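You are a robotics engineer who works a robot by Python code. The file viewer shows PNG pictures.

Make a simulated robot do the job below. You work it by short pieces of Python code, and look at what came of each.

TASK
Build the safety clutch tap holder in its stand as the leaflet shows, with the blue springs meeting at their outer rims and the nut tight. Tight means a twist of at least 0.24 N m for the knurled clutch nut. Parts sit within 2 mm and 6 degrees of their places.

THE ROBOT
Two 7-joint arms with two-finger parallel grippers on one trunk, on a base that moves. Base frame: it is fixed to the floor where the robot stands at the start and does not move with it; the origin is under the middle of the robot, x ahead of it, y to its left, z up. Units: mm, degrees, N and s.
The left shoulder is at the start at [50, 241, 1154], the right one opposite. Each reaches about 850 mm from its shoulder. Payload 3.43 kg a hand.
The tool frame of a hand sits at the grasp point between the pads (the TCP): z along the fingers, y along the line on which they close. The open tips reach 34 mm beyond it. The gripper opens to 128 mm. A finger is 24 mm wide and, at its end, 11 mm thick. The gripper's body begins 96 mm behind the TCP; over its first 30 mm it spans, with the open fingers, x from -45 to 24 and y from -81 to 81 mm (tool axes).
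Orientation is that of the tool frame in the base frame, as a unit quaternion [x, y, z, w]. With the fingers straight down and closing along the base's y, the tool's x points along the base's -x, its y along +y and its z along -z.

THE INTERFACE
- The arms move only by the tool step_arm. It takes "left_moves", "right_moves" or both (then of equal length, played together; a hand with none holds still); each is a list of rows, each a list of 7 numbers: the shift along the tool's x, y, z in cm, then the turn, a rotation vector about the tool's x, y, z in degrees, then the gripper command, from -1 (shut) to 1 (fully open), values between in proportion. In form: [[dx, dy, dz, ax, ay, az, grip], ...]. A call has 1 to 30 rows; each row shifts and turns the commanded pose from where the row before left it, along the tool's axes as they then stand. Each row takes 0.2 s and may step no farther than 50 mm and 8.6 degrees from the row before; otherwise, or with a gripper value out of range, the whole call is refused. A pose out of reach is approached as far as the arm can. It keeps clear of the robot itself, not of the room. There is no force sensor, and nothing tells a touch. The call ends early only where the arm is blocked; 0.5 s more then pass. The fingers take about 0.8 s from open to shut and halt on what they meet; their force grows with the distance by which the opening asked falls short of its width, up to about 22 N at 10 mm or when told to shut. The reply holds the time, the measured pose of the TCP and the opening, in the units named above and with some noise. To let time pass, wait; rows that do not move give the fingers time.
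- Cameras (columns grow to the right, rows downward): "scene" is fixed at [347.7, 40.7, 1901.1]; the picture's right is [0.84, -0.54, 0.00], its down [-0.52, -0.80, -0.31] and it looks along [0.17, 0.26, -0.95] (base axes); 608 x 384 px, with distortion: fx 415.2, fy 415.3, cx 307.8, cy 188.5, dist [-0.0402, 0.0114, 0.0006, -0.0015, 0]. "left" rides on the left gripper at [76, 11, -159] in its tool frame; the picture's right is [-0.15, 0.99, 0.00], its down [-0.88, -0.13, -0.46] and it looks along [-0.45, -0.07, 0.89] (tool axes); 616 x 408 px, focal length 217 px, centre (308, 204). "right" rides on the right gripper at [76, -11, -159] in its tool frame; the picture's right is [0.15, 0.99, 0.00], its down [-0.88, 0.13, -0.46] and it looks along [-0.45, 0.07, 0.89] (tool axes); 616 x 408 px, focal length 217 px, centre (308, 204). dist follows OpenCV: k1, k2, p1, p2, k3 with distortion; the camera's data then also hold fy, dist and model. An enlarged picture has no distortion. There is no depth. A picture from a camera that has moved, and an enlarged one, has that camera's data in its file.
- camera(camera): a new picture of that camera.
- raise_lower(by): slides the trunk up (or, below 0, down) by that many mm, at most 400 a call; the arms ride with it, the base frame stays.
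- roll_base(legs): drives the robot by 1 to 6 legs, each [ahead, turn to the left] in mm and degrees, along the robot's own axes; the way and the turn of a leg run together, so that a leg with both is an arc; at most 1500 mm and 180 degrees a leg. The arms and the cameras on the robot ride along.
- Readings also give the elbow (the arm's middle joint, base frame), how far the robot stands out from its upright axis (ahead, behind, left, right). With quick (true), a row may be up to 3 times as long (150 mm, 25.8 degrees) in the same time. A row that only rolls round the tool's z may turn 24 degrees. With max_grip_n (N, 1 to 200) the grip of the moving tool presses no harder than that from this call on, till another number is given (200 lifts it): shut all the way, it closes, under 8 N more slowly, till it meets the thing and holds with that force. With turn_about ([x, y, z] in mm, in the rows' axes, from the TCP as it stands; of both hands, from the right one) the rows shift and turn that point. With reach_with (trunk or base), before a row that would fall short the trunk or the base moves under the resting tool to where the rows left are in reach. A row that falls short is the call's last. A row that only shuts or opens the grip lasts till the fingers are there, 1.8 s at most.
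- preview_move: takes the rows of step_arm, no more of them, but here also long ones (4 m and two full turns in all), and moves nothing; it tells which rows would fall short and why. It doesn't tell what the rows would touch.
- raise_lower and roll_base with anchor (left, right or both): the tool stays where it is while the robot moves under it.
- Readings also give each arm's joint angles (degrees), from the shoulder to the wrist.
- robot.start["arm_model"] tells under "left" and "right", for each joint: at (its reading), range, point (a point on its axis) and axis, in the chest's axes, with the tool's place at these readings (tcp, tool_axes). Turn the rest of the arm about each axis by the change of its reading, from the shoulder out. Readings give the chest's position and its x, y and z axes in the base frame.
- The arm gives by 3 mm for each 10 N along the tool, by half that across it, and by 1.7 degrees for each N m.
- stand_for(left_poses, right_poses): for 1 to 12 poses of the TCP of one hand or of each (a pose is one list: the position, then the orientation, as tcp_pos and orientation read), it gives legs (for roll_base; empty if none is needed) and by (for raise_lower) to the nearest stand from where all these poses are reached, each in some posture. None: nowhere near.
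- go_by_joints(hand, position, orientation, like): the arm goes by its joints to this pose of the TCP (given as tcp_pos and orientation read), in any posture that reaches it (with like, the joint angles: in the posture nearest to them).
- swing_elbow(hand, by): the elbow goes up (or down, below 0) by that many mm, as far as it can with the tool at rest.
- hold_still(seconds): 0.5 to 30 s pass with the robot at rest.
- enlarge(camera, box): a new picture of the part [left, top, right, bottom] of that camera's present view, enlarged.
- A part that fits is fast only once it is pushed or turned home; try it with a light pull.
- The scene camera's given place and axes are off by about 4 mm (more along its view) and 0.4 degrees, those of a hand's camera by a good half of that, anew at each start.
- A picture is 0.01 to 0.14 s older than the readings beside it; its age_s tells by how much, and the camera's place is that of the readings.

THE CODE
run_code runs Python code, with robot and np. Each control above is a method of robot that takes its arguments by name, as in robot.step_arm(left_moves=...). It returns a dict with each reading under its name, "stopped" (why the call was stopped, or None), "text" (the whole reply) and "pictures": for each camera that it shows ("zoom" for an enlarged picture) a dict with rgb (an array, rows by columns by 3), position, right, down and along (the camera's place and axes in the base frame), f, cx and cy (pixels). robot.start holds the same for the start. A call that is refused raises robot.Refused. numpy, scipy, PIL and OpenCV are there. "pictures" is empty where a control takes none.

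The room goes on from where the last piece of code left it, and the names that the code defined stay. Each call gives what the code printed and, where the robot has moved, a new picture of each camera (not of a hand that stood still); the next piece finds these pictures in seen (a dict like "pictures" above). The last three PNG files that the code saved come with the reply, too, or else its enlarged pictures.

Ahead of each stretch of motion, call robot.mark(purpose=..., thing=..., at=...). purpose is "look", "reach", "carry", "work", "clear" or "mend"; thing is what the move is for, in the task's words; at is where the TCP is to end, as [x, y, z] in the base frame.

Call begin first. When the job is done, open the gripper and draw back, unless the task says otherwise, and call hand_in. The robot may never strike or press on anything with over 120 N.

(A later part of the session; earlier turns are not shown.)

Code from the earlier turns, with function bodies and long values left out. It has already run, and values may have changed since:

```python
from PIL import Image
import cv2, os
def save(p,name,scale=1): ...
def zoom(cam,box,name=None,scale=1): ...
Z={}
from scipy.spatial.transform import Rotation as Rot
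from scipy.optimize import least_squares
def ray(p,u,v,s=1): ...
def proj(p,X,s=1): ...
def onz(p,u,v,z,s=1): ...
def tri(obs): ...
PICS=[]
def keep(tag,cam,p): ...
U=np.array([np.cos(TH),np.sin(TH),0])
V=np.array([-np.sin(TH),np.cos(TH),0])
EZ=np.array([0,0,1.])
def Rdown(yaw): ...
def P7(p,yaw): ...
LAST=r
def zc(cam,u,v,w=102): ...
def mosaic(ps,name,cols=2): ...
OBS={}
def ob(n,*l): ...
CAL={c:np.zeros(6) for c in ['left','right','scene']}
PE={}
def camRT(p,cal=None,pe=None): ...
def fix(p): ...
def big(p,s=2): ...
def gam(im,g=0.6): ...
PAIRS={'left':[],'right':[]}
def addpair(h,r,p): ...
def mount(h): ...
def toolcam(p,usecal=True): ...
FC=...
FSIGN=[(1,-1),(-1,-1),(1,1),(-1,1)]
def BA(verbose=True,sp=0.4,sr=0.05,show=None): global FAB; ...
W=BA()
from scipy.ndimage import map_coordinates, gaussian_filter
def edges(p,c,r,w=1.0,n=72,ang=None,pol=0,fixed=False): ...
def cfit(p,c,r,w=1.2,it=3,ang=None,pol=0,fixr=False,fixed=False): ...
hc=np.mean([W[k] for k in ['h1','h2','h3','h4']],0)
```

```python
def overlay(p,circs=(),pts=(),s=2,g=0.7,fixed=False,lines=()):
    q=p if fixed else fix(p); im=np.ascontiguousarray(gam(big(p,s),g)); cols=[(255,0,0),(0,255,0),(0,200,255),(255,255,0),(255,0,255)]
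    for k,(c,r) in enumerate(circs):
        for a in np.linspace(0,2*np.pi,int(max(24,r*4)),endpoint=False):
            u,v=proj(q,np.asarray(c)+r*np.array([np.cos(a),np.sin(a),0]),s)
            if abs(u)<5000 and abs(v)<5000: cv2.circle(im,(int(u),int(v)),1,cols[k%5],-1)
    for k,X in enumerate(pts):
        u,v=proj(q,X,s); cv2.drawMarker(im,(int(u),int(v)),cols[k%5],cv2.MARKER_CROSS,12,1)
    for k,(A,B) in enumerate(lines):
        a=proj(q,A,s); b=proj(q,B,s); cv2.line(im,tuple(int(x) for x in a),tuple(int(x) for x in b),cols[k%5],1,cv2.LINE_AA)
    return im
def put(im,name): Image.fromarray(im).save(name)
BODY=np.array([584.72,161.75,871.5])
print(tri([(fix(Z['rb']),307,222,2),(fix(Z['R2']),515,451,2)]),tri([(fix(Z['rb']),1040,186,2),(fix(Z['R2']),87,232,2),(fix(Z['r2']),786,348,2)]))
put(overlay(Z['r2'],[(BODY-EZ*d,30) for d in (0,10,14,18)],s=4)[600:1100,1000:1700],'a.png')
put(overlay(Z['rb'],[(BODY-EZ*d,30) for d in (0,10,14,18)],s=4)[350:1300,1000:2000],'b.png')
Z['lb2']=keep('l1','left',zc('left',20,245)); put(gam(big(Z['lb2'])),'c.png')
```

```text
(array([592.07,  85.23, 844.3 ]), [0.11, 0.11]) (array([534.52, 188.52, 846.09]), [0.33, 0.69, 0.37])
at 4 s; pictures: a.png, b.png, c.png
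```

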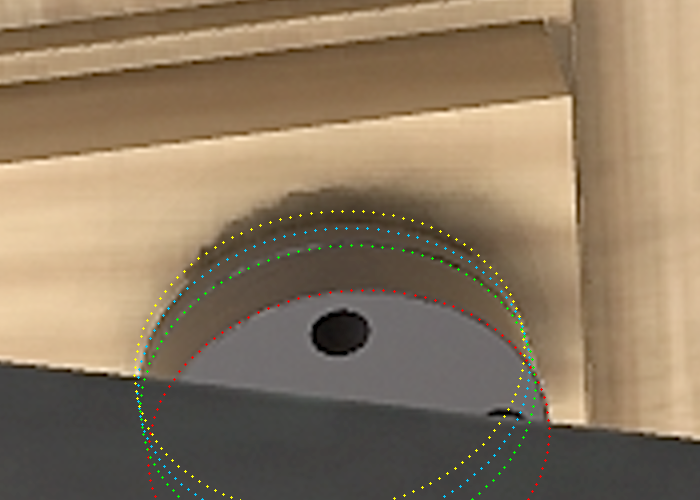

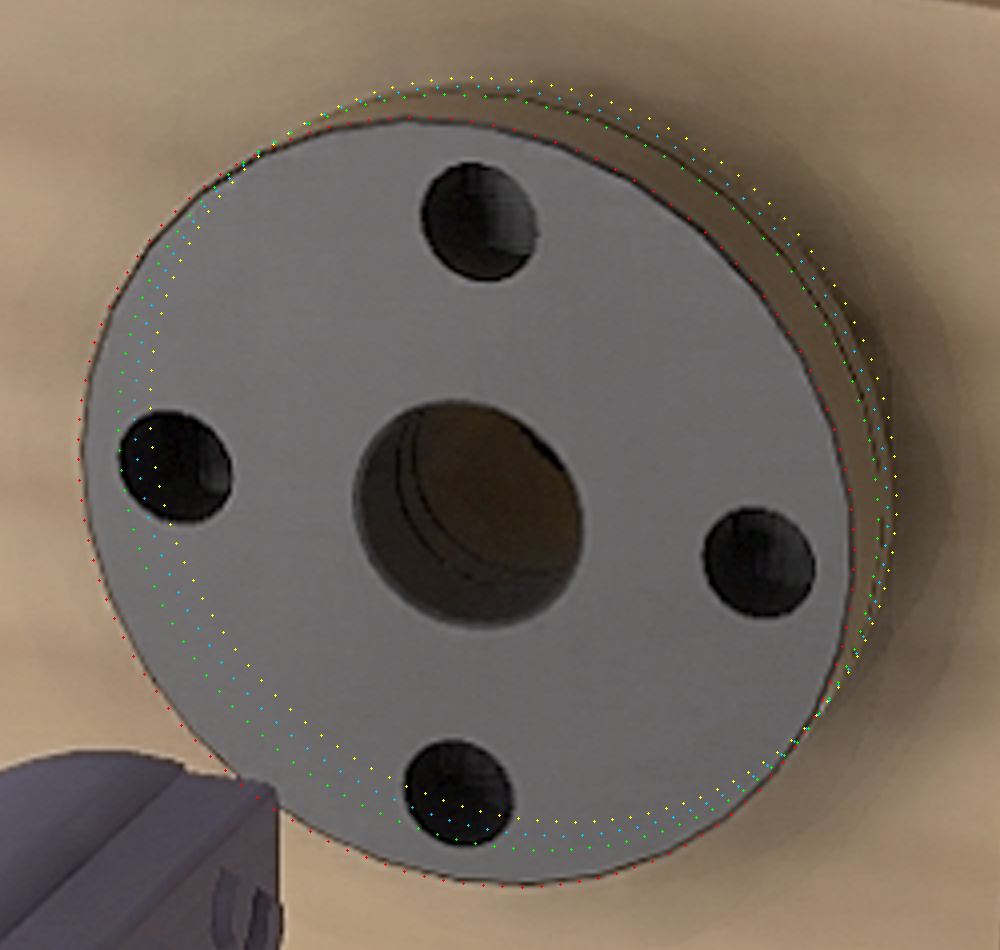

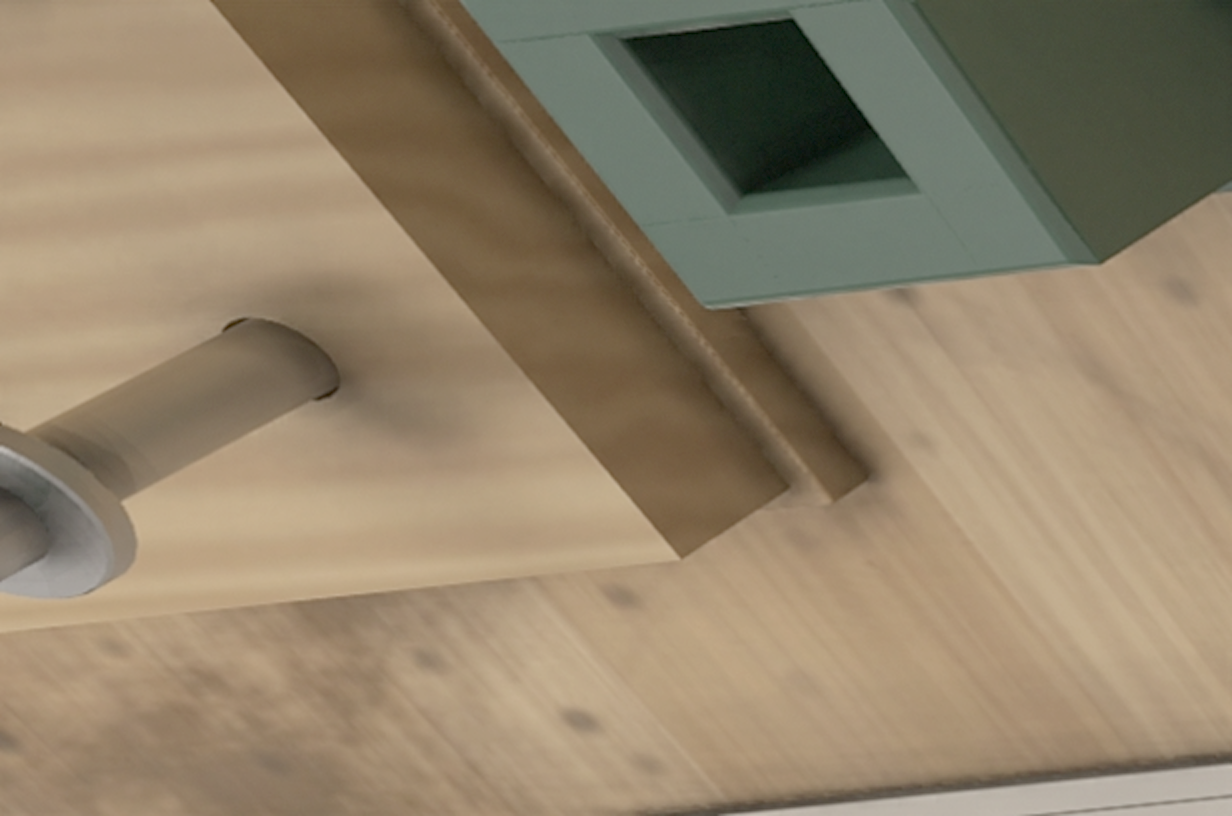

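```python
from scipy.spatial.transform import Slerp
MOUNT0={h:mount(h) for h in ('left','right')}
def mount(h): return MOUNT0[h]
def toolpose(p):
    """tool pose (position, Rot) from a hand picture, with all corrections"""
    R,t=camRT(p); q=toolcam(p); Rm=np.stack([q['right'],q['down'],q['along']],1)
    Rt=R@Rm.T; return t-Rt@q['position'],Rot.from_matrix(Rt)
def yawof(R):
    y=R.apply([0,1,0]); return float(np.degrees(np.arctan2(-y[0],y[1])))
CUR={'left':toolpose(Z['ls']),'right':toolpose(Z['rs'])}; GRIP={'left':1.0,'right':1.0}
def g_of(mm): return float(np.clip(mm/64-1,-1,1))
def wp(p,R=None,v=220,b=0,g=None): return dict(p=np.array(p,float),R=(Rdown(R) if np.isscalar(R) else R),v=v,b=b,g=g)
def plan(h,wps,acc=500,wmax=38):
    """rows through waypoints, with rounded corners; g of a waypoint is reached over the leg that leads to it"""
    p0,R0=CUR[h]; P=[p0]+[w['p'] for w in wps]; Rs=[R0]; G=[GRIP[h]]
    for w in wps: Rs.append(w['R'] if w['R'] is not None else Rs[-1]); G.append(G[-1] if w['g'] is None else w['g'])
    n=len(wps); Ln=[np.linalg.norm(P[i+1]-P[i]) for i in range(n)]
    def at(s):
        i=min(int(s),n-1); return P[i]+(P[i+1]-P[i])*(s-i)
    S=np.linspace(0,n,200*n+1); X=np.array([at(s) for s in S])
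    for i in range(1,n):
        b=wps[i-1]['b']
        if b>0 and Ln[i-1]>1e-6 and Ln[i]>1e-6:
            a0=min(b/Ln[i-1],0.5 if i>1 else 1); a1=min(b/Ln[i],0.5 if i<n-1 else 1); A=at(i-a0); B=at(i+a1)
            m=(S>=i-a0)&(S<=i+a1); s=S[m]; t=np.where(s<i,0.5*(s-(i-a0))/a0,0.5+0.5*(s-i)/a1)[:,None]
            X[m]=(1-t)**2*A+2*t*(1-t)*P[i]+t**2*B
    sl=Slerp(np.arange(n+1),Rot.concatenate(Rs)); seg=np.minimum(((S[:-1]+S[1:])/2).astype(int),n-1)
    ang=np.array([np.degrees((Rs[i].inv()*Rs[i+1]).magnitude()) for i in range(n)])[seg]/200
    vm=np.array([w['v'] for w in wps],float)[seg]
    ds=np.maximum(np.maximum(np.linalg.norm(np.diff(X,axis=0),axis=1),ang*vm/wmax),1e-6)
    v=np.r_[0,np.minimum(vm[:-1],vm[1:]),0]
    for i in range(1,len(v)): v[i]=min(v[i],np.sqrt(v[i-1]**2+2*acc*ds[i-1]))
    for i in range(len(v)-2,-1,-1): v[i]=min(v[i],np.sqrt(v[i+1]**2+2*acc*ds[i]))
    Tt=np.r_[0,np.cumsum(ds/np.maximum((v[:-1]+v[1:])/2,1e-6))]; N=max(1,int(np.ceil(Tt[-1]/0.2-1e-6)))
    ss=np.interp(np.linspace(0,Tt[-1],N+1)[1:],Tt,S); rows=[]; pp,RR=p0,R0
    for s in ss:
        p=np.array([np.interp(s,S,X[:,k]) for k in range(3)]); R=sl(min(s,n))
        rows.append([float(a) for a in np.r_[RR.inv().apply(p-pp)/10,(RR.inv()*R).as_rotvec(degrees=True),np.interp(s,np.arange(n+1),G)]]); pp,RR=p,R
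    return rows,(pp,RR),G[-1]
NT=[2]; TAG={'left':'l1','right':'r1'}; LOG=[]
def step(rows,**kw):
    global LAST
    n=max(len(r) for r in rows.values())
    full={h:r+[[0,0,0,0,0,0,r[-1][6]]]*(n-len(r)) for h,r in rows.items()}
    for i in range(0,n,30):
        r=robot.step_arm(**{h+'_moves':x[i:i+30] for h,x in full.items()},**kw); LAST=r
        if r['stopped']: print('STOPPED',r['stopped'],r['text']); break
    for h in rows: TAG[h]=h[0]+str(NT[0]); GRIP[h]=full[h][-1][6]
    NT[0]+=1; LOG.append({k:v for k,v in r.items() if k!='pictures'})
    for h in rows: print(h,'read',r[h+'_tcp_pos'],r[h+'_orientation'],'open',r[h+'_opening'],'q',r[h+'_joint angles'],'t',r['time'],'chest z',r['chest position'][2])
    return r
def go(right=None,left=None,prev=False,acc=500,**kw):
    pl={h:plan(h,w,acc) for h,w in (('right',right),('left',left)) if w}
    if prev:
        for h,x in pl.items(): print(h,len(x[0]),robot.preview_move(**{h+'_moves':x[0][:30]})['text'])
        return
    r=step({h:x[0] for h,x in pl.items()},**kw)
    for h,x in pl.items(): CUR[h]=x[1]; print(' aim',x[1][0],'rows',len(x[0]))
    return r
def mark(purpose,thing,at): robot.mark(purpose=purpose,thing=thing,at=[round(float(a),1) for a in at])
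def view(cam,X,w=102,store=True):
    """enlarged picture centred on the point X"""
    p=robot.camera(camera=cam)['pictures'][cam]; p=dict(p,cam=cam,tag=TAG.get(cam,'s0'))
    u,v=proj(fix(p),X)
    if cam=='scene':
        x,y=(u-p['cx'])/p['f'],(v-p['cy'])/p['f']; k=1-0.0402*(x*x+y*y); u,v=p['cx']+p['f']*x*k,p['cy']+p['f']*y*k
    z=dict(zc(cam,u,v,w),cam=cam,tag=TAG.get(cam,'s0'))
    if store: PICS.append(z)
    return z
print(CUR['right'][0],yawof(CUR['right'][1]),CUR['left'][0])
Y0=16.8
tgt=BODY+EZ*(34+35)
w=[wp(tgt+EZ*50,Y0,b=50,g=g_of(80)),wp(tgt,Y0,v=150)]
go(right=w,prev=True)
mark('reach','body',tgt); go(right=w)
```

```text
[ 514.56  256.74 1122.95] 18.051423265583207 [ 397.51  749.99 1056.4 ]
right 8 every row is in reach
right read [585.2, 162.7, 939.3] [-0.146, 0.989, 0.001, 0.001] open 80.4 q [94.8, 32.6, -90.9, 122.5, -85.7, 89.1, -88.9] t 6.4 chest z 1155.3
 aim [584.72 161.75 940.5 ] rows 8
at 6 s; pictures: scene, right
```

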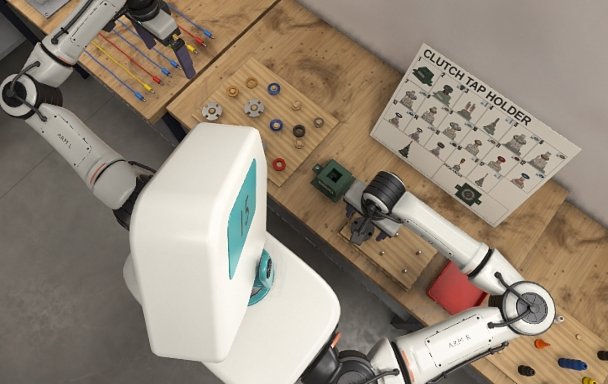

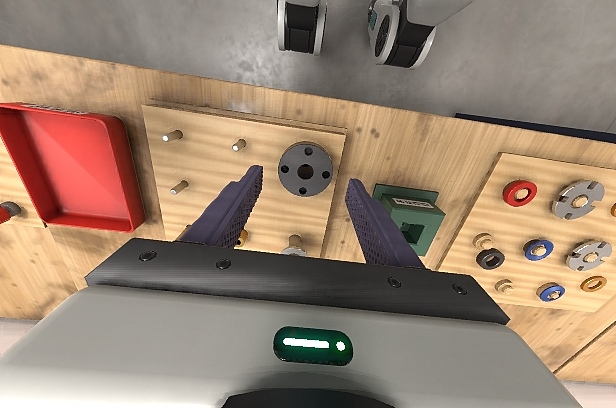

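```python
a=view('right',BODY); b=view('right',(W['p1']+W['p4'])/2,120); c=view('right',[605,320,850]); d=view('right',W['plateA'],140); e=view('right',W['p3'])
print(toolpose(a)[0],yawof(toolpose(a)[1]),toolpose(a)[1].apply([0,0,1]))
def ov(p,names,s=1): return overlay(p,pts=[W[n] for n in names],s=s)
mosaic([ov(a,['h1','h2','h3','h4']),ov(b,['p1','p4']),ov(c,['in1','in2','in3','in4','base1','base2']),ov(d,['plateA','red','sprA'])],'a.png')
Z.update(a2=a,b2=b,c2=c,d2=d,e2=e)
for h in ['h1','h2','h3','h4']: print(h,W[h],cfit(a,W[h],4.4,w=1.8))
for h,p in [('p1',b),('p4',b),('p3',e)]: print(h,W[h],cfit(p,W[h],2.3,w=1.5,pol=-1))
for h in ['p1','p2','p3','p4']: print(h,cfit(Z['rp'],W[h],2.3,w=1.2,pol=-1),cfit(Z['R2'],W[h],2.3,w=1.2,pol=-1))
```

```text
[585.6  163.03 940.06] 16.755016275296704 [-0.  0. -1.]
h1 [578.13 183.36 871.79] (array([578.87, 184.65, 871.79]), 4.47, 0.012, 72)
h2 [606.27 168.17 871.38] (array([607.23, 169.55, 871.38]), 4.48, 0.012, 72)
h3 [591.22 140.12 871.19] (array([592.06, 141.31, 871.19]), 4.48, 0.013, 72)
h4 [562.98 155.26 871.76] (array([563.67, 156.46, 871.76]), 4.47, 0.013, 72)
p1 [591.71  85.17 871.09] (array([592.6 ,  86.23, 871.09]), 2.2, 0.038, 51)
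p4 [611.72  17.97 870.9 ] (array([612.94,  18.64, 870.9 ]), 2.18, 0.032, 55)
p3 [669.17  35.35 871.57] (array([670.13,  36.26, 871.57]), 2.38, 0.11, 54)
p1 (array([591.73,  85.33, 871.09]), 2.27, 0.048, 57) (array([591.59,  85.01, 871.09]), 2.38, 0.045, 60)
p2 (array([649.21, 102.59, 871.23]), 2.3, 0.034, 72) (array([649.07, 102.28, 871.23]), 2.39, 0.054, 59)
p3 (array([669.03,  35.62, 871.57]), 2.32, 0.044, 72) (array([669.08,  35.1 , 871.57]), 2.37, 0.045, 59)
p4 (array([611.82,  18.07, 870.9 ]), 2.35, 0.035, 62) (array([611.74,  17.88, 870.9 ]), 2.4, 0.037, 59)
at 6 s; pictures: a.png
```

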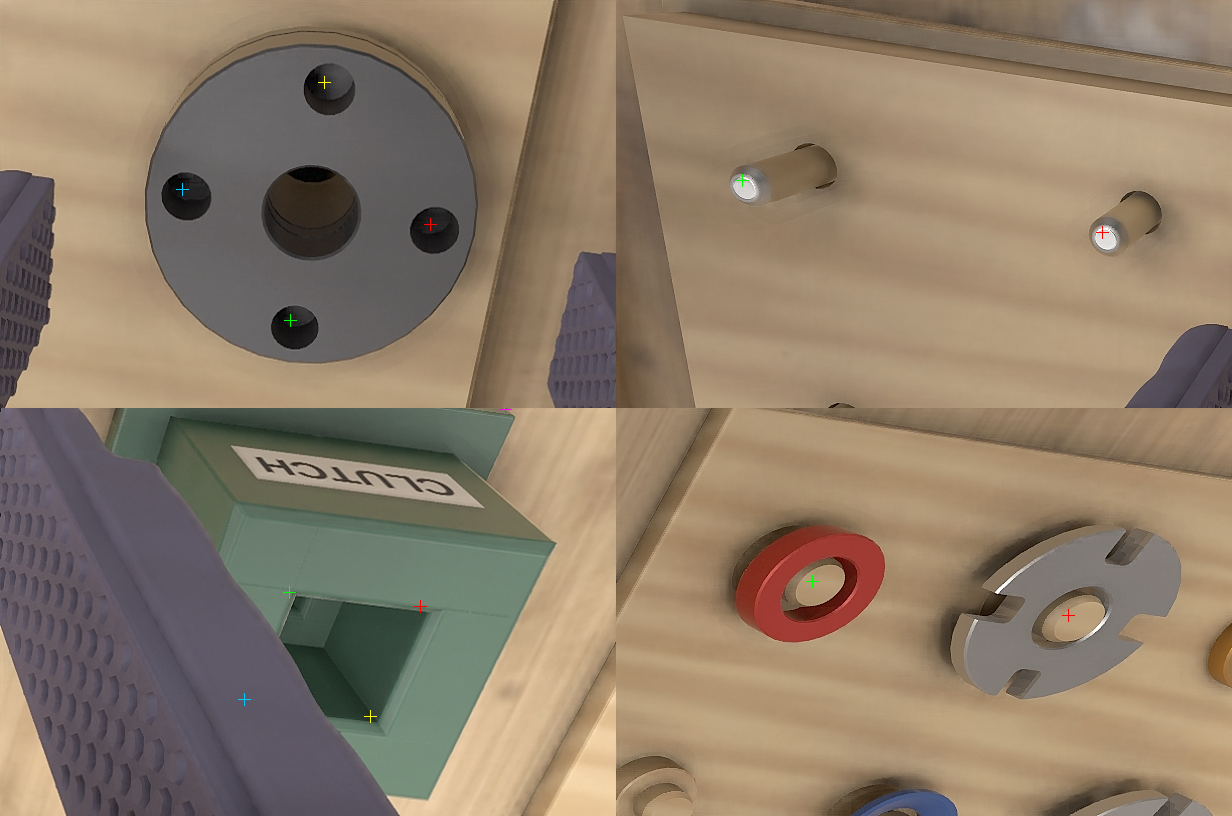

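```python
def obc(n,p,r,w=1.8,pol=0,minin=35,c0=None,ang=None,quiet=True):
    c,rr,e,k=cfit(p,W[n] if c0 is None else c0,r,w=w,pol=pol,ang=ang)
    if k<minin or abs(rr-r)>0.12*r+0.1: print('skip',n,p['tag'],rr,e,k); return
    u,v=proj(fix(p),c); OBS[n]=[o for o in OBS.get(n,[]) if o[0] is not p]+[(p,u,v)]
    if not quiet: print(n,p['tag'],c,rr,e,k)
    return c
for h in ['h1','h2','h3','h4']:
    for p in (Z['a2'],Z['rb'],Z['R2']): obc(h,p,4.4)
for h,p in [('p1',Z['b2']),('p4',Z['b2']),('p3',Z['e2'])]: obc(h,p,2.3,pol=-1)
for h in ['p1','p2','p3','p4']:
    obc(h,Z['rp'],2.3,1.2,-1); obc(h,Z['R2'],2.3,1.2,-1)
ob('red',('d2',816-616,583-408,1)); ob('plateA',('d2',1075-616,620-408,1))
ob('in1',('c2',428,612-408,1)); ob('in2',('c2',296,597-408,1)); ob('in4',('c2',378,723-408,1))
# label corners on the stand
ob('lab1',('c2',484,507-408,1),('rs',785,324,2),('S',433,392,2)); ob('lab2',('c2',259,477-408,1),('rs',497,279,2),('S',607,528,2))
W=BA()
print(toolpose(Z['a2'])[0])
```

```text
left [-0.12 -0.03  0.26  0.92  1.85  0.75] [0.13 0.09 0.06 0.39 0.52 1.01]
right [ 0.01  0.11  0.22  2.57 -0.59  0.05] [0.1  0.08 0.06 0.36 0.44 1.02]
scene [-0.14 -0.24  0.13 -0.96 -3.17  6.09] [0.13 0.15 0.07 2.85 2.46 1.68]
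l0 [ 0.01  0.02 -0.01 -0.14  0.06 -0.06]
l1 [-0.02 -0.01  0.01 -0.09 -0.25  0.04]
r0 [ 0.02  0.01  0.05 -0.21  0.17 -0.2 ]
r1 [ 0.01 -0.05 -0.03  0.66  0.29  0.79]
r2 [-0.02  0.02 -0.03 -0.09 -0.31 -0.36]
finger [11.55 64.5  33.97]
plateA [478.13 517.04 840.98] uv [607.16 356.78] [0.57 0.43 1.11] res 1.9
plateB [534.55 622.63 842.09] uv [691.7  441.55] [0.67 0.58 1.29] res 1.0
plateC [429.05 679.61 841.66] uv [607.16 526.59] [0.65 0.45 1.26] res 2.2
red [502.8  435.73 840.94] uv [607.28 271.81] [0.56 0.43 1.09] res 1.6
sprA [559.52 541.62 840.5 ] uv [692.18 356.78] [0.63 0.45 1.17] res 2.1
sprB [616.51 647.18 841.27] uv [777.25 441.37] [0.75 0.49 1.28] res 0.9
orP [510.14 704.48 842.05] uv [691.98 526.97] [0.69 0.48 1.3 ] res 1.6
p1 [591.92  86.07 872.12] uv [591.54 -88.69] [0.65 0.49 1.42] res 0.6
p2 [649.39 103.36 871.99] uv [651.55 -88.75] [0.75 0.52 1.49] res 0.3
p3 [669.38  36.26 872.07] uv [ 651.29 -158.76] [0.79 0.6  1.41] res 0.3
p4 [612.03  19.07 872.11] uv [ 591.42 -158.64] [0.7  0.62 1.39] res 0.6
h1 [578.46 184.04 872.39] uv [606.96   8.99] [0.58 0.41 1.28] res 0.2
h2 [606.52 168.94 872.43] uv [629.46 -13.58] [0.63 0.42 1.32] res 0.2
h3 [591.39 140.86 872.39] uv [606.87 -36.08] [0.63 0.42 1.39] res 0.1
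h4 [563.35 155.96 872.25] uv [584.39 -13.53] [0.57 0.4  1.23] res 0.7
spin [690.08 193.81 961.85] uv [716.64 -13.91] [0.75 0.43 1.3 ] res 0.5
screw1 [589.13 375.24 826.56] uv [672.44 188.94] [0.6  0.45 1.17] res 0.6
screw2 [621.3  265.56 828.49] uv [671.54  74.65] [0.95 0.55 2.45] res 0.1
base1 [549.7  350.44 822.69] uv [627.52 176.6 ] [0.59 0.44 1.16] res 1.4
base2 [575.69 264.88 822.28] uv [627.67  87.18] [0.61 0.44 1.24] res 0.9
in1 [587.57 329.94 866.62] uv [657.85 146.03] [0.55 0.42 1.13] res 1.4
in2 [596.09 302.36 866.88] uv [658.04 117.16] [0.56 0.42 1.15] res 2.8
in3 [623.36 310.77 866.18] uv [686.58 117.34] [0.59 0.44 1.19] res 0.9
in4 [615.18 338.19 866.98] uv [686.67 145.95] [0.56 0.43 1.14] res 2.2
lab1 [565.21 334.29 854.45] uv [637.71 156.66] [0.55 0.48 1.16] res 1.1
lab2 [579.34 286.37 855.01] uv [637.38 106.7 ] [0.57 0.5  1.23] res 1.5
[585.48 162.64 939.67]
at 6 s; pictures: none, as the robot has not moved
```

```python
def grip(h,g,n=1,**kw):
    return step({h:[[0,0,0,0,0,0,float(g)]]*n},**kw)
BODY=np.mean([W[k] for k in ['h1','h2','h3','h4']],0); ST=np.mean([W[k] for k in ['in1','in2','in3','in4']],0); print(BODY,ST)
CUR['right']=toolpose(Z['a2'])
t=BODY+EZ*23
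mark('reach','body',t); go(right=[wp(t,Y0,v=100,g=g_of(72))])
r=grip('right',-1)
Z['g1']=view('right',BODY)
if 55<r['right_opening']<62:
    hov=np.r_[ST[:2],t[2]+55]
    mark('carry','body',hov)
    go(right=[wp(t+EZ*28,Y0,v=70),wp(t+EZ*72,Y0,v=150,b=35),wp(hov+EZ*17,Y0-45,v=180,b=15),wp(hov,Y0-45,v=80)])
    Z['h1r']=view('right',hov-EZ*40,130); Z['h1l']=view('left',hov-EZ*55)
    mosaic([gam(Z['g1']['rgb']),gam(Z['h1r']['rgb'])],'a.png'); put(gam(big(Z['h1l'])),'b.png')
```

```text
[584.93 162.45 872.36] [605.55 320.31 866.66]
right read [584.6, 161.8, 894.2] [-0.145, 0.989, -0.002, 0.003] open 71.5 q [90.2, 32.1, -95.1, 122.7, -92.8, 86.0, -87.9] t 7.6 chest z 1155.3
 aim [584.93 162.45 895.36] rows 4
right read [584.5, 161.7, 894.2] [-0.145, 0.989, -0.001, 0.002] open 59.8 q [90.2, 32.1, -95.0, 122.8, -92.8, 86.0, -87.9] t 8.7 chest z 1155.2
right read [605.1, 320.2, 950.1] [0.243, 0.97, 0.0, 0.002] open 59.8 q [97.6, 4.1, -92.9, 88.7, -82.6, 88.0, -49.5] t 11.5 chest z 1153.8
 aim [605.55 320.31 950.36] rows 12
at 12 s; pictures: scene, right, a.png, b.png
```

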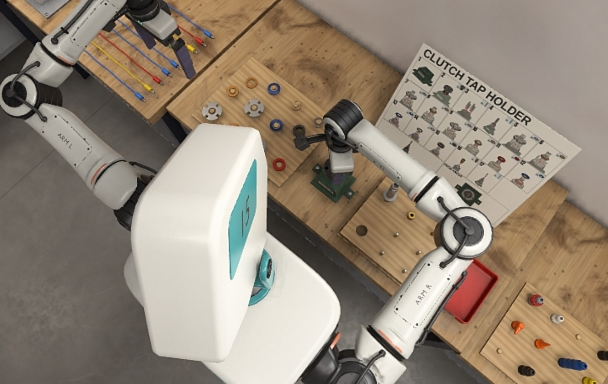

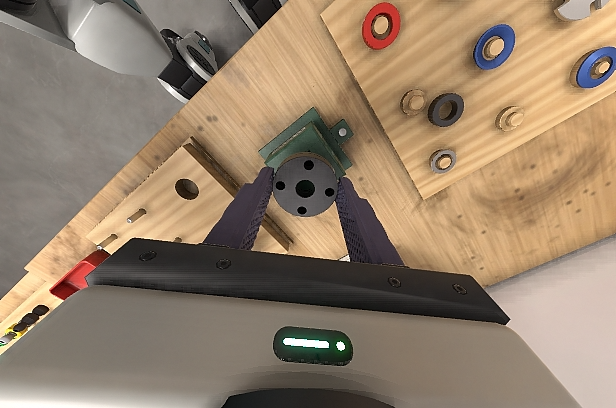

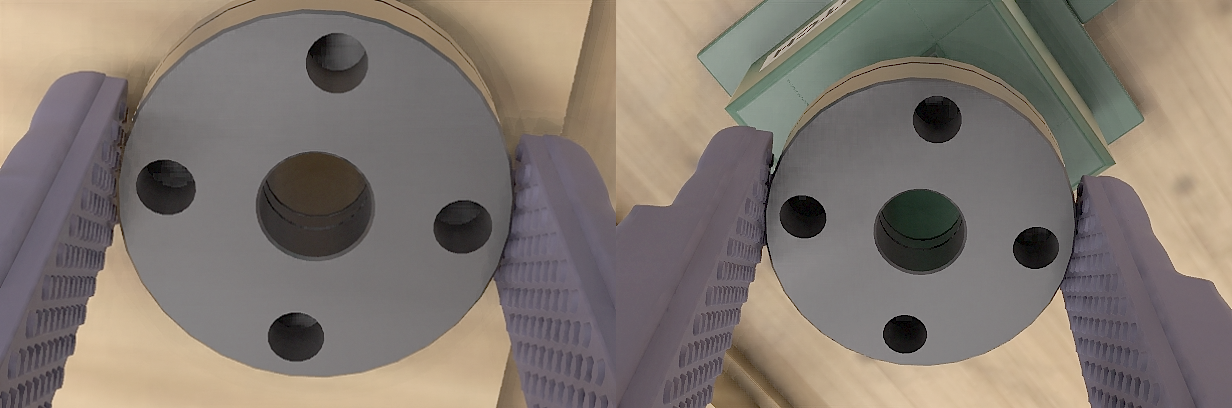

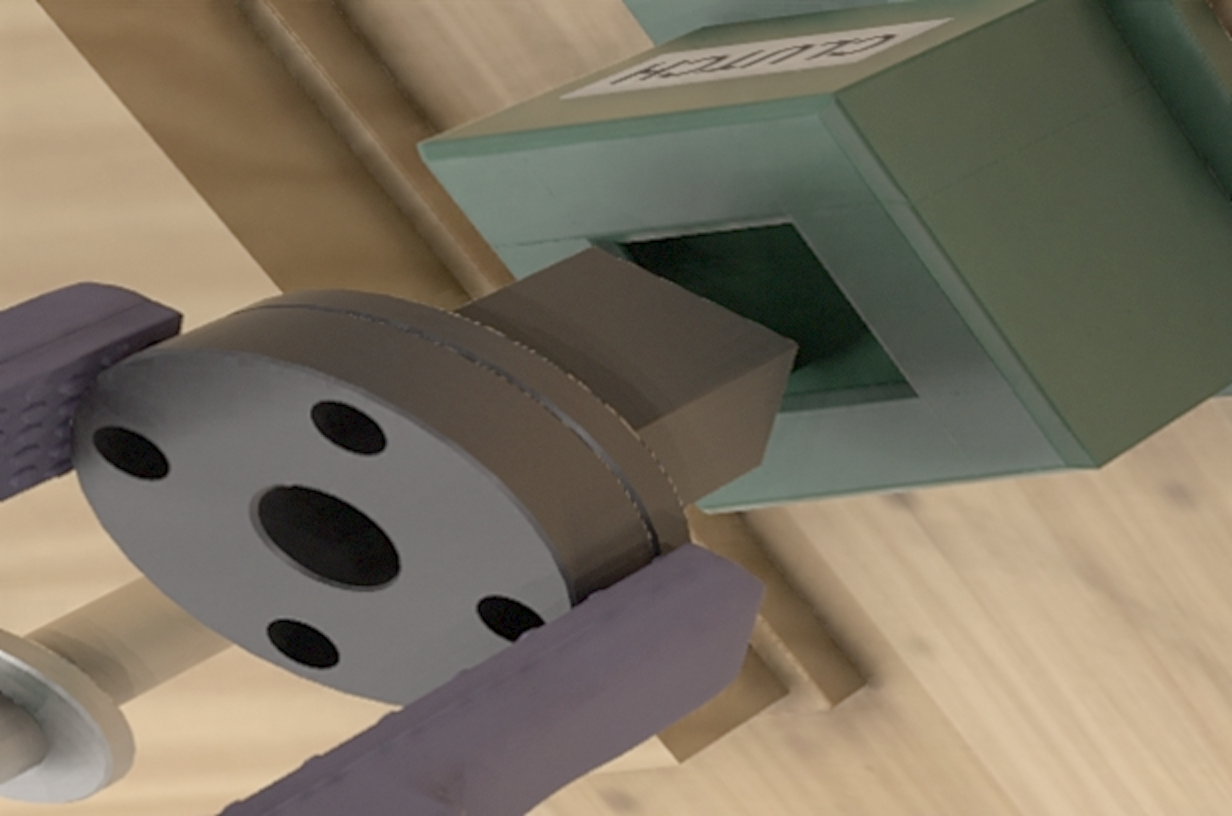

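```python
pr=Z['h1r']; pl=Z['h1l']
tp,tR=toolpose(pr); print(tp,yawof(tR),tR.apply([0,0,1]))
def holes_in(p,c,yaw,w=1.8):
    out=[]
    for k in range(4):
        a=np.radians(yaw+90*k); c0=c+22.5*np.array([np.cos(a),np.sin(a),0]); out.append(cfit(p,c0,4.42,w=w))
    return out
c0=tp-EZ*22.3
HR=holes_in(pr,c0,Y0-45); HL=holes_in(pl,c0,Y0-45,2.2)
for a,b in zip(HR,HL):
    X,e=tri([(fix(pr),*proj(fix(pr),a[0])),(fix(pl),*proj(fix(pl),b[0]))]); print(a,b,X,e)
for z in (880,884,888):
    A,B,C=[onz(fix(pl),u,v,z,2) for u,v in [(597,247),(797,346),(763,462)]]
    print(z,(A+C)/2,np.linalg.norm(A-B),np.linalg.norm(B-C),np.degrees(np.arctan2(*(B-A)[1::-1])),np.degrees(np.arctan2(*(C-B)[1::-1])))
Z['st2']=view('right',ST+U*-25-EZ*10); Z['sc2']=view('right',W['screw1']); 
mosaic([ov(Z['st2'],['base1','base2','lab1','lab2','in1','screw1']),ov(pl,['in1','in2','in3','in4','lab1','lab2'])],'a.png')
```

```text
[604.54 320.01 949.71] -28.15757048689697 [ 0. -0. -1.]
(array([624.5 , 309.11, 927.41]), 4.41, 0.016, 72) (array([624.  , 310.1 , 927.41]), 4.08, 0.143, 26) [624.87 308.93 926.63] [0.03, 0.03]
(array([615.35, 339.46, 927.41]), 4.42, 0.013, 72) (array([614.35, 341.26, 927.41]), 2.93, 0.159, 22) [615.88 339.35 926.05] [0.11, 0.11]
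(array([584.96, 330.27, 927.41]), 4.42, 0.012, 72) (array([584.31, 329.12, 927.41]), 4.47, 0.238, 24) [584.27 330.13 928.08] [0.52, 0.52]
(array([594.12, 299.94, 927.41]), 4.4, 0.016, 72) (array([593.79, 298.99, 927.41]), 3.73, 0.236, 27) [593.58 299.98 928.03] [0.35, 0.35]
880 [604.63 322.18 880.  ] 26.827652943626067 26.291067066718455 59.74920332135293 -27.80205310437313
884 [601.25 327.15 884.  ] 26.50705564490594 25.976882106156907 59.74920332135325 -27.802053104372792
888 [597.87 332.12 888.  ] 26.186458346186036 25.662697145595114 59.74920332135301 -27.802053104373027
at 12 s; pictures: a.png
```

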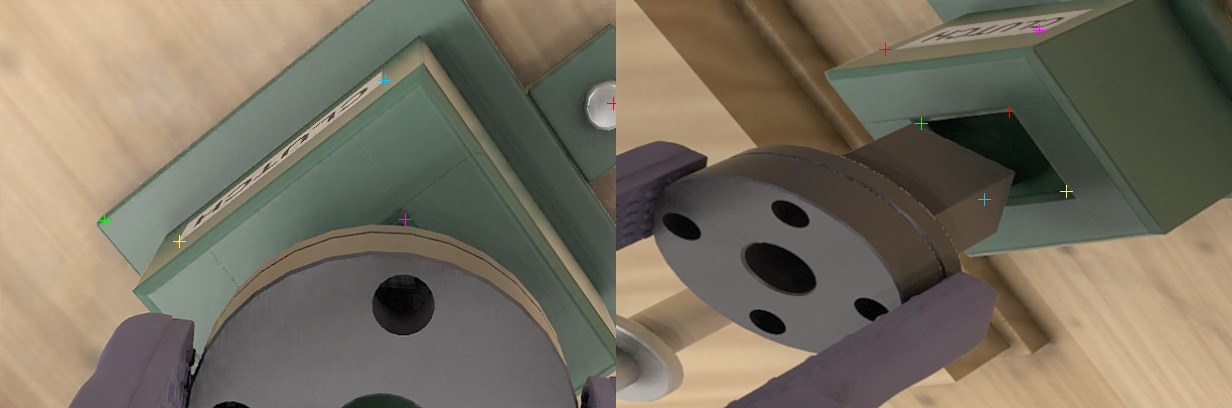

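```python
put(gam(big(Z['st2']),0.6),'a.png'); put(gam(big(Z['rs'],4),0.5)[700:1350,900:1600],'b.png')
print('floor',tri([(fix(Z['S']),609,287,2),(fix(Z['rs']),668,529,2),(fix(Z['c2']),326,647-408,1)]))
print('top',tri([(fix(Z['S']),614,230,2),(fix(Z['rs']),684,612,2),(fix(Z['c2']),385,735-408,1),(fix(Z['lb2']),920,193,2)]))
```

```text
floor (array([614.91, 338.14, 838.52]), [0.73, 0.34, 0.42])
top (array([616.65, 340.6 , 867.96]), [0.51, 0.33, 0.21, 0.23])
at 12 s; pictures: a.png, b.png
```

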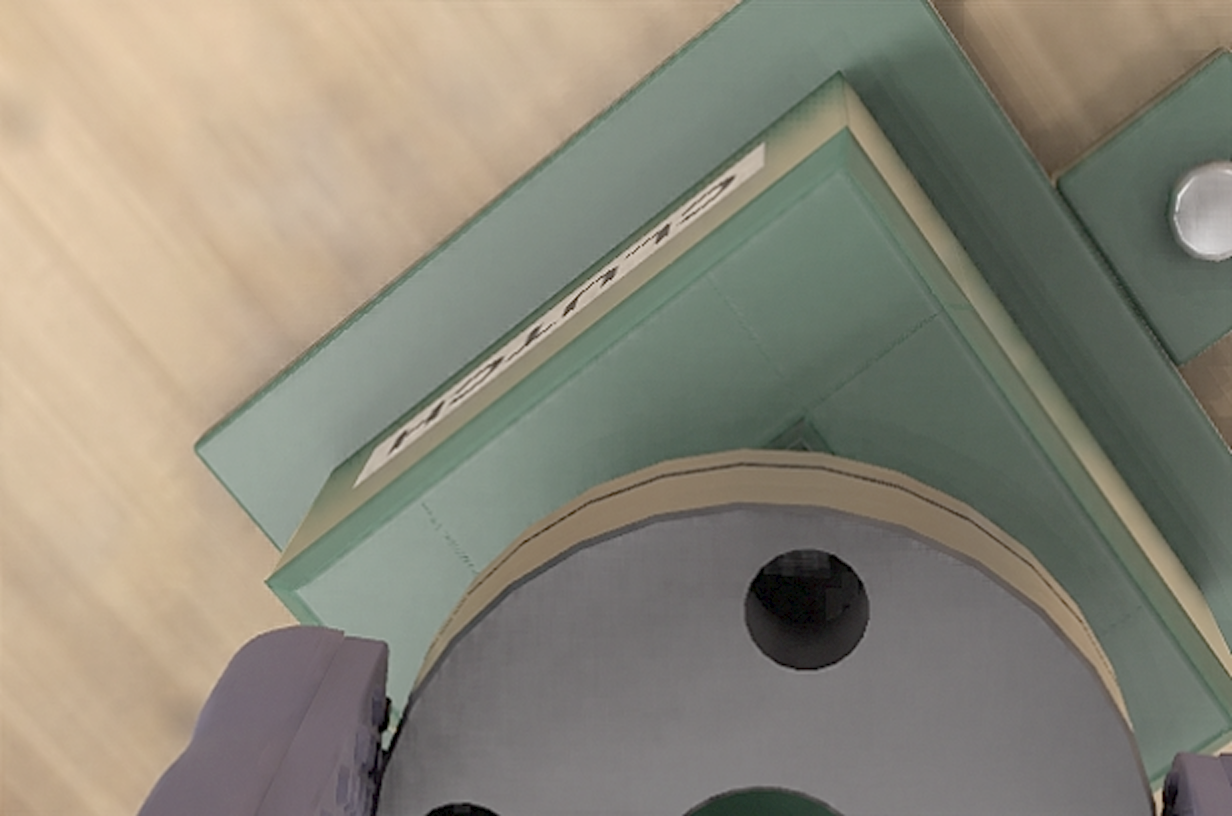

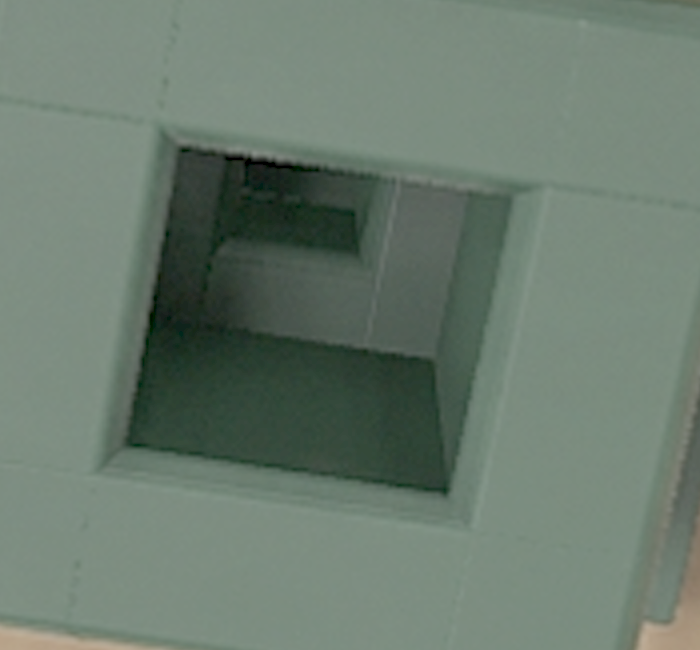

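```python
ob('base2',('st2',197,446,2)); ob('lab1',('st2',765,166,2)); ob('lab2',('st2',353,488,2)); ob('screw1',('sc2',)+tuple(proj(fix(Z['sc2']),cfit(Z['sc2'],W['screw1'],3.9)[0]))+(1,))
for h in ['h1','h2','h3','h4']: obc(h,Z['g1'],4.4)
for n,p in [('p1',view('right',W['p1'])),('p4',view('right',W['p4']))]: obc(n,p,2.3,pol=-1)
ob('lab1',('h1l',922,39,2)); ob('lab2',('h1l',560,98,2))
W=BA(show=['in1','in2','in3','in4','lab1','lab2','base2','screw1','p1'])
ST=np.mean([W[k] for k in ['in1','in2','in3','in4']],0)
tp,tR=toolpose(pr); HR=holes_in(pr,tp-EZ*22.6,Y0-45); bc=np.mean([a[0] for a in HR],0); off=tR.inv().apply(bc-tp)
byaw=np.degrees(np.arctan2(*(HR[0][0]-HR[2][0])[1::-1])); print(ST,tp,bc,off,byaw,yawof(tR))
CUR['right']=(tp,tR); Rn=Rdown(Y0)
def tcp_for(X,R,off): return np.asarray(X,float)-R.apply(off)
t1=tcp_for(np.r_[ST[:2],868+48+4],Rn,off); t2=tcp_for(np.r_[ST[:2],868+48-6],Rn,off); t3=tcp_for(np.r_[ST[:2],888],Rn,off)
mark('carry','body',t3)
go(right=[wp(t1+EZ*3,Rn,v=60),wp(t1,Rn,v=25),wp(t2,Rn,v=20)])
```

```text
skip p4 r5 0.61 0.052 43
left [-0.17 -0.15  0.25  1.39  1.74 -0.15] [0.12 0.09 0.06 0.37 0.5  1.05]
right [-0.06  0.1   0.22  2.65 -0.86 -0.91] [0.09 0.08 0.06 0.33 0.39 1.04]
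scene [-0.06 -0.26  0.13 -0.68 -1.7   6.63] [0.12 0.14 0.07 2.73 2.37 1.67]
l0 [ 0.    0.   -0.01 -0.08 -0.01  0.05]
l1 [-0.03 -0.01  0.01 -0.05 -0.33  0.04]
r0 [ 0.02  0.02  0.05 -0.22  0.22 -0.26]
r1 [ 0.02 -0.04 -0.03  0.53  0.22  0.64]
r2 [-0.    0.02 -0.02 -0.13 -0.23 -0.32]
r4 [-0.02 -0.01 -0.01  0.17 -0.51  0.06]
r5 [ 0.01  0.01  0.01 -0.16  0.7  -0.07]
finger [11.61 64.79 34.02]
p1 [591.29  86.22 873.68] uv [590.98 -88.36] [0.51 0.38 1.16] res 0.6
screw1 [588.51 374.98 828.74] uv [671.77 188.88] [0.48 0.36 1.07] res 1.3
base2 [575.01 264.71 824.65] uv [626.98  87.21] [0.48 0.35 1.1 ] res 0.9
in1 [587.   329.36 868.42] uv [657.14 145.64] [0.45 0.34 1.04] res 1.3
in2 [595.44 301.8  868.75] uv [657.26 116.81] [0.46 0.34 1.05] res 3.9
in3 [622.64 310.38 868.31] uv [685.78 117.17] [0.49 0.35 1.08] res 0.8
in4 [614.53 337.6  868.78] uv [685.88 145.57] [0.46 0.35 1.05] res 1.9
lab1 [565.77 335.61 851.2 ] uv [638.62 157.76] [0.72 0.72 2.37] res 19.2
lab2 [579.08 286.51 855.63] uv [637.17 106.91] [0.45 0.33 1.05] res 2.6
[604.9  319.78 868.57] [604.35 320.76 949.62] [604.6  320.43 927.02] [-0.27 -0.13 22.6 ] -28.146301063430304 -28.151676562272634
right read [605.7, 319.1, 932.9] [-0.146, 0.989, 0.001, 0.0] open 59.8 q [94.7, 4.4, -92.3, 88.8, -85.3, 88.1, -94.3] t 13.8 chest z 1153.8
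 aim [604.61 319.83 932.6 ] rows 10
at 14 s; pictures: scene, right, 079_zoom.png, 081_zoom.png
```

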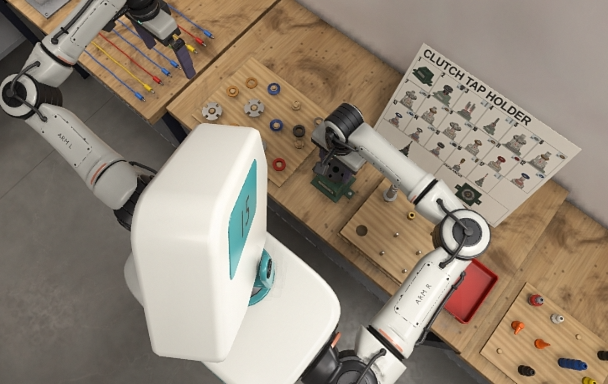

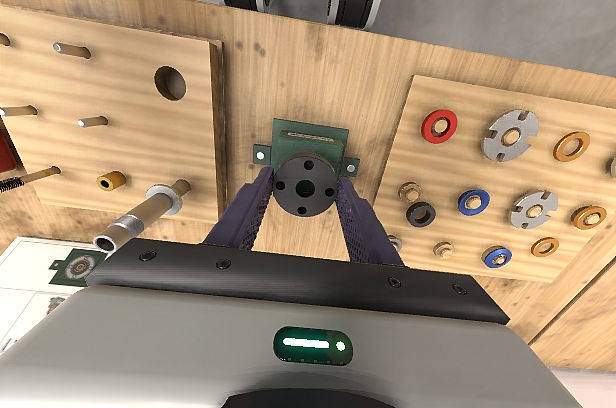

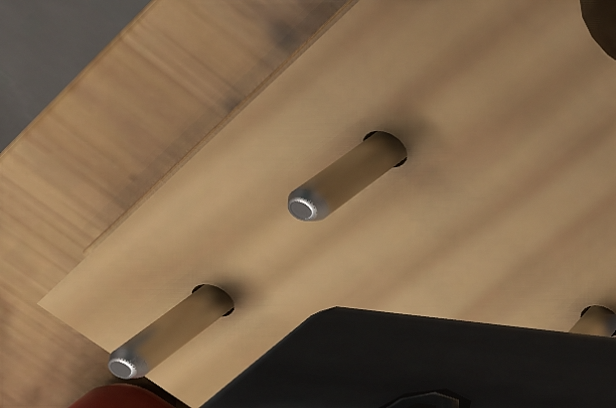

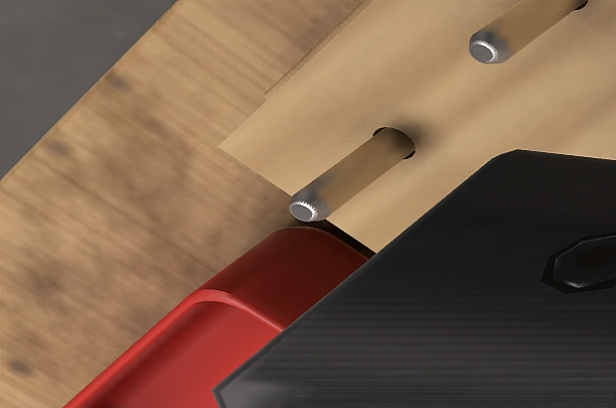

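```python
def resid(n):
    for p,u,v in OBS[n]: print(n,p['tag'],round(u,1),round(v,1),proj(fix(p),W[n])-[u,v])
resid('lab1'); resid('in2'); resid('lab2')
pl=view('left',np.r_[ST[:2],885]); pr=view('right',np.r_[ST[:2],900]-U*10,120)
put(gam(big(pl)),'a.png'); put(gam(big(pr)),'b.png')
```

```text
lab1 r2 484.0 99.0 [-8.11 -3.7 ]
lab1 r1 392.5 162.0 [ 1.23 -0.63]
lab1 s0 216.5 196.0 [-0.17 -1.26]
lab1 r5 382.5 83.0 [ 7.48 -0.37]
lab1 l1 461.0 19.5 [-13.85   7.8 ]
in2 s0 316.5 207.5 [0.2  0.34]
in2 r1 270.0 211.5 [-0.86  0.34]
in2 l1 163.0 234.0 [ 0.14 -2.33]
in2 r2 296.0 189.0 [0.35 0.63]
lab2 r2 259.0 69.0 [-0.42  0.62]
lab2 r1 248.5 139.5 [ 1.55 -0.58]
lab2 s0 303.5 264.0 [0.15 0.49]
lab2 r5 176.5 244.0 [-0.09 -0.17]
lab2 l1 280.0 49.0 [-2.56 -0.47]
at 14 s; pictures: a.png, b.png
```

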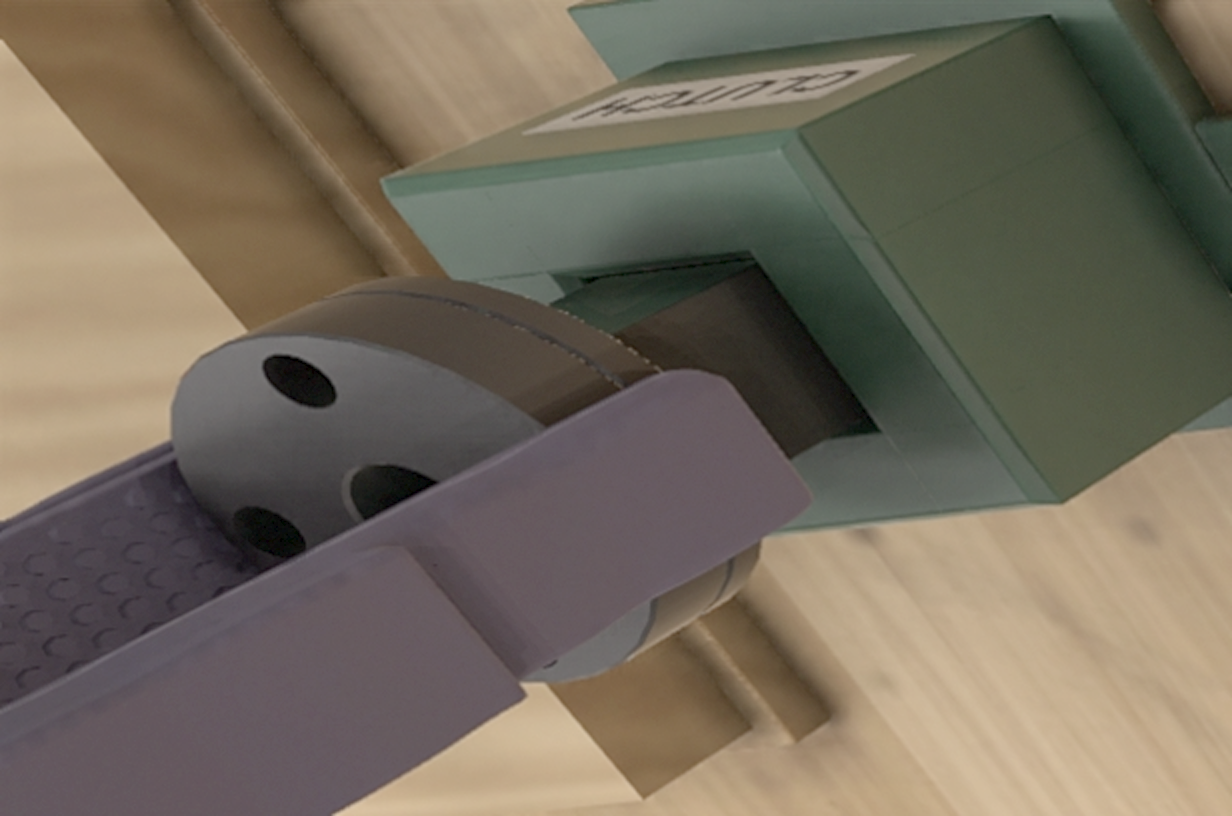

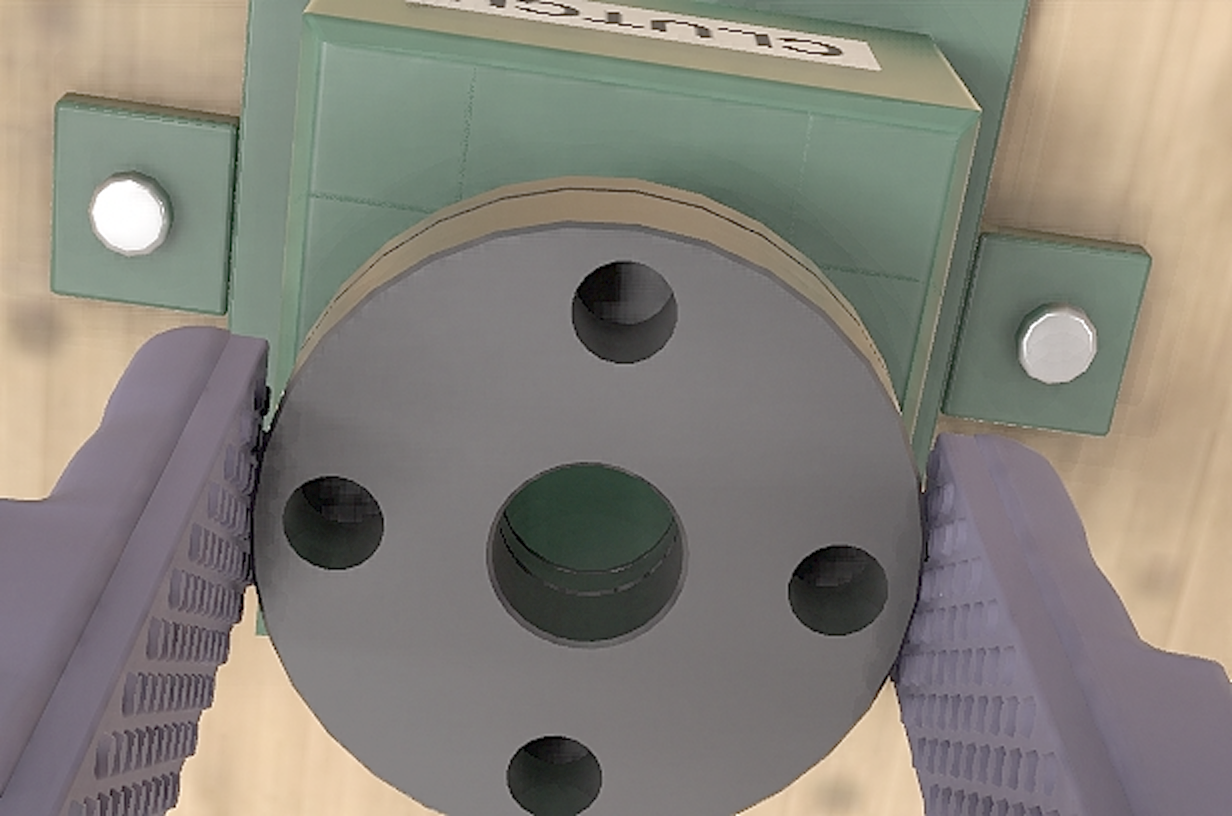

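```python
del OBS['lab1']
Z['s6']=pr
t3=tcp_for(np.r_[ST[:2],884.5],Rn,off)
mark('carry','body',t3)
go(right=[wp(t3+EZ*6,Rn,v=40),wp(t3,Rn,v=12)])
pl=view('left',np.r_[ST[:2],875]); pr=view('right',np.r_[ST[:2],885]-U*10,120)
tp,tR=toolpose(pr); print(tp,tR.apply([0,0,1]))
print([(a[0],a[1]) for a in holes_in(pr,tp-EZ*22.6,Y0)])
mosaic([gam(pl['rgb']),gam(pr['rgb'])],'a.png')
```

```text
right read [606.0, 320.0, 908.2] [-0.145, 0.989, 0.001, 0.001] open 59.8 q [92.3, 4.1, -94.3, 88.8, -87.6, 85.9, -94.1] t 15.3 chest z 1153.8
 aim [604.61 319.83 907.1 ] rows 6
[605.69 318.96 908.23] [ 0. -0. -1.]
[(array([627.6 , 325.41, 885.63]), 4.44), (array([599.57, 340.55, 885.63]), 4.46), (array([584.43, 312.42, 885.63]), 4.46), (array([612.47, 297.31, 885.63]), 4.44)]
at 15 s; pictures: scene, right, a.png
```

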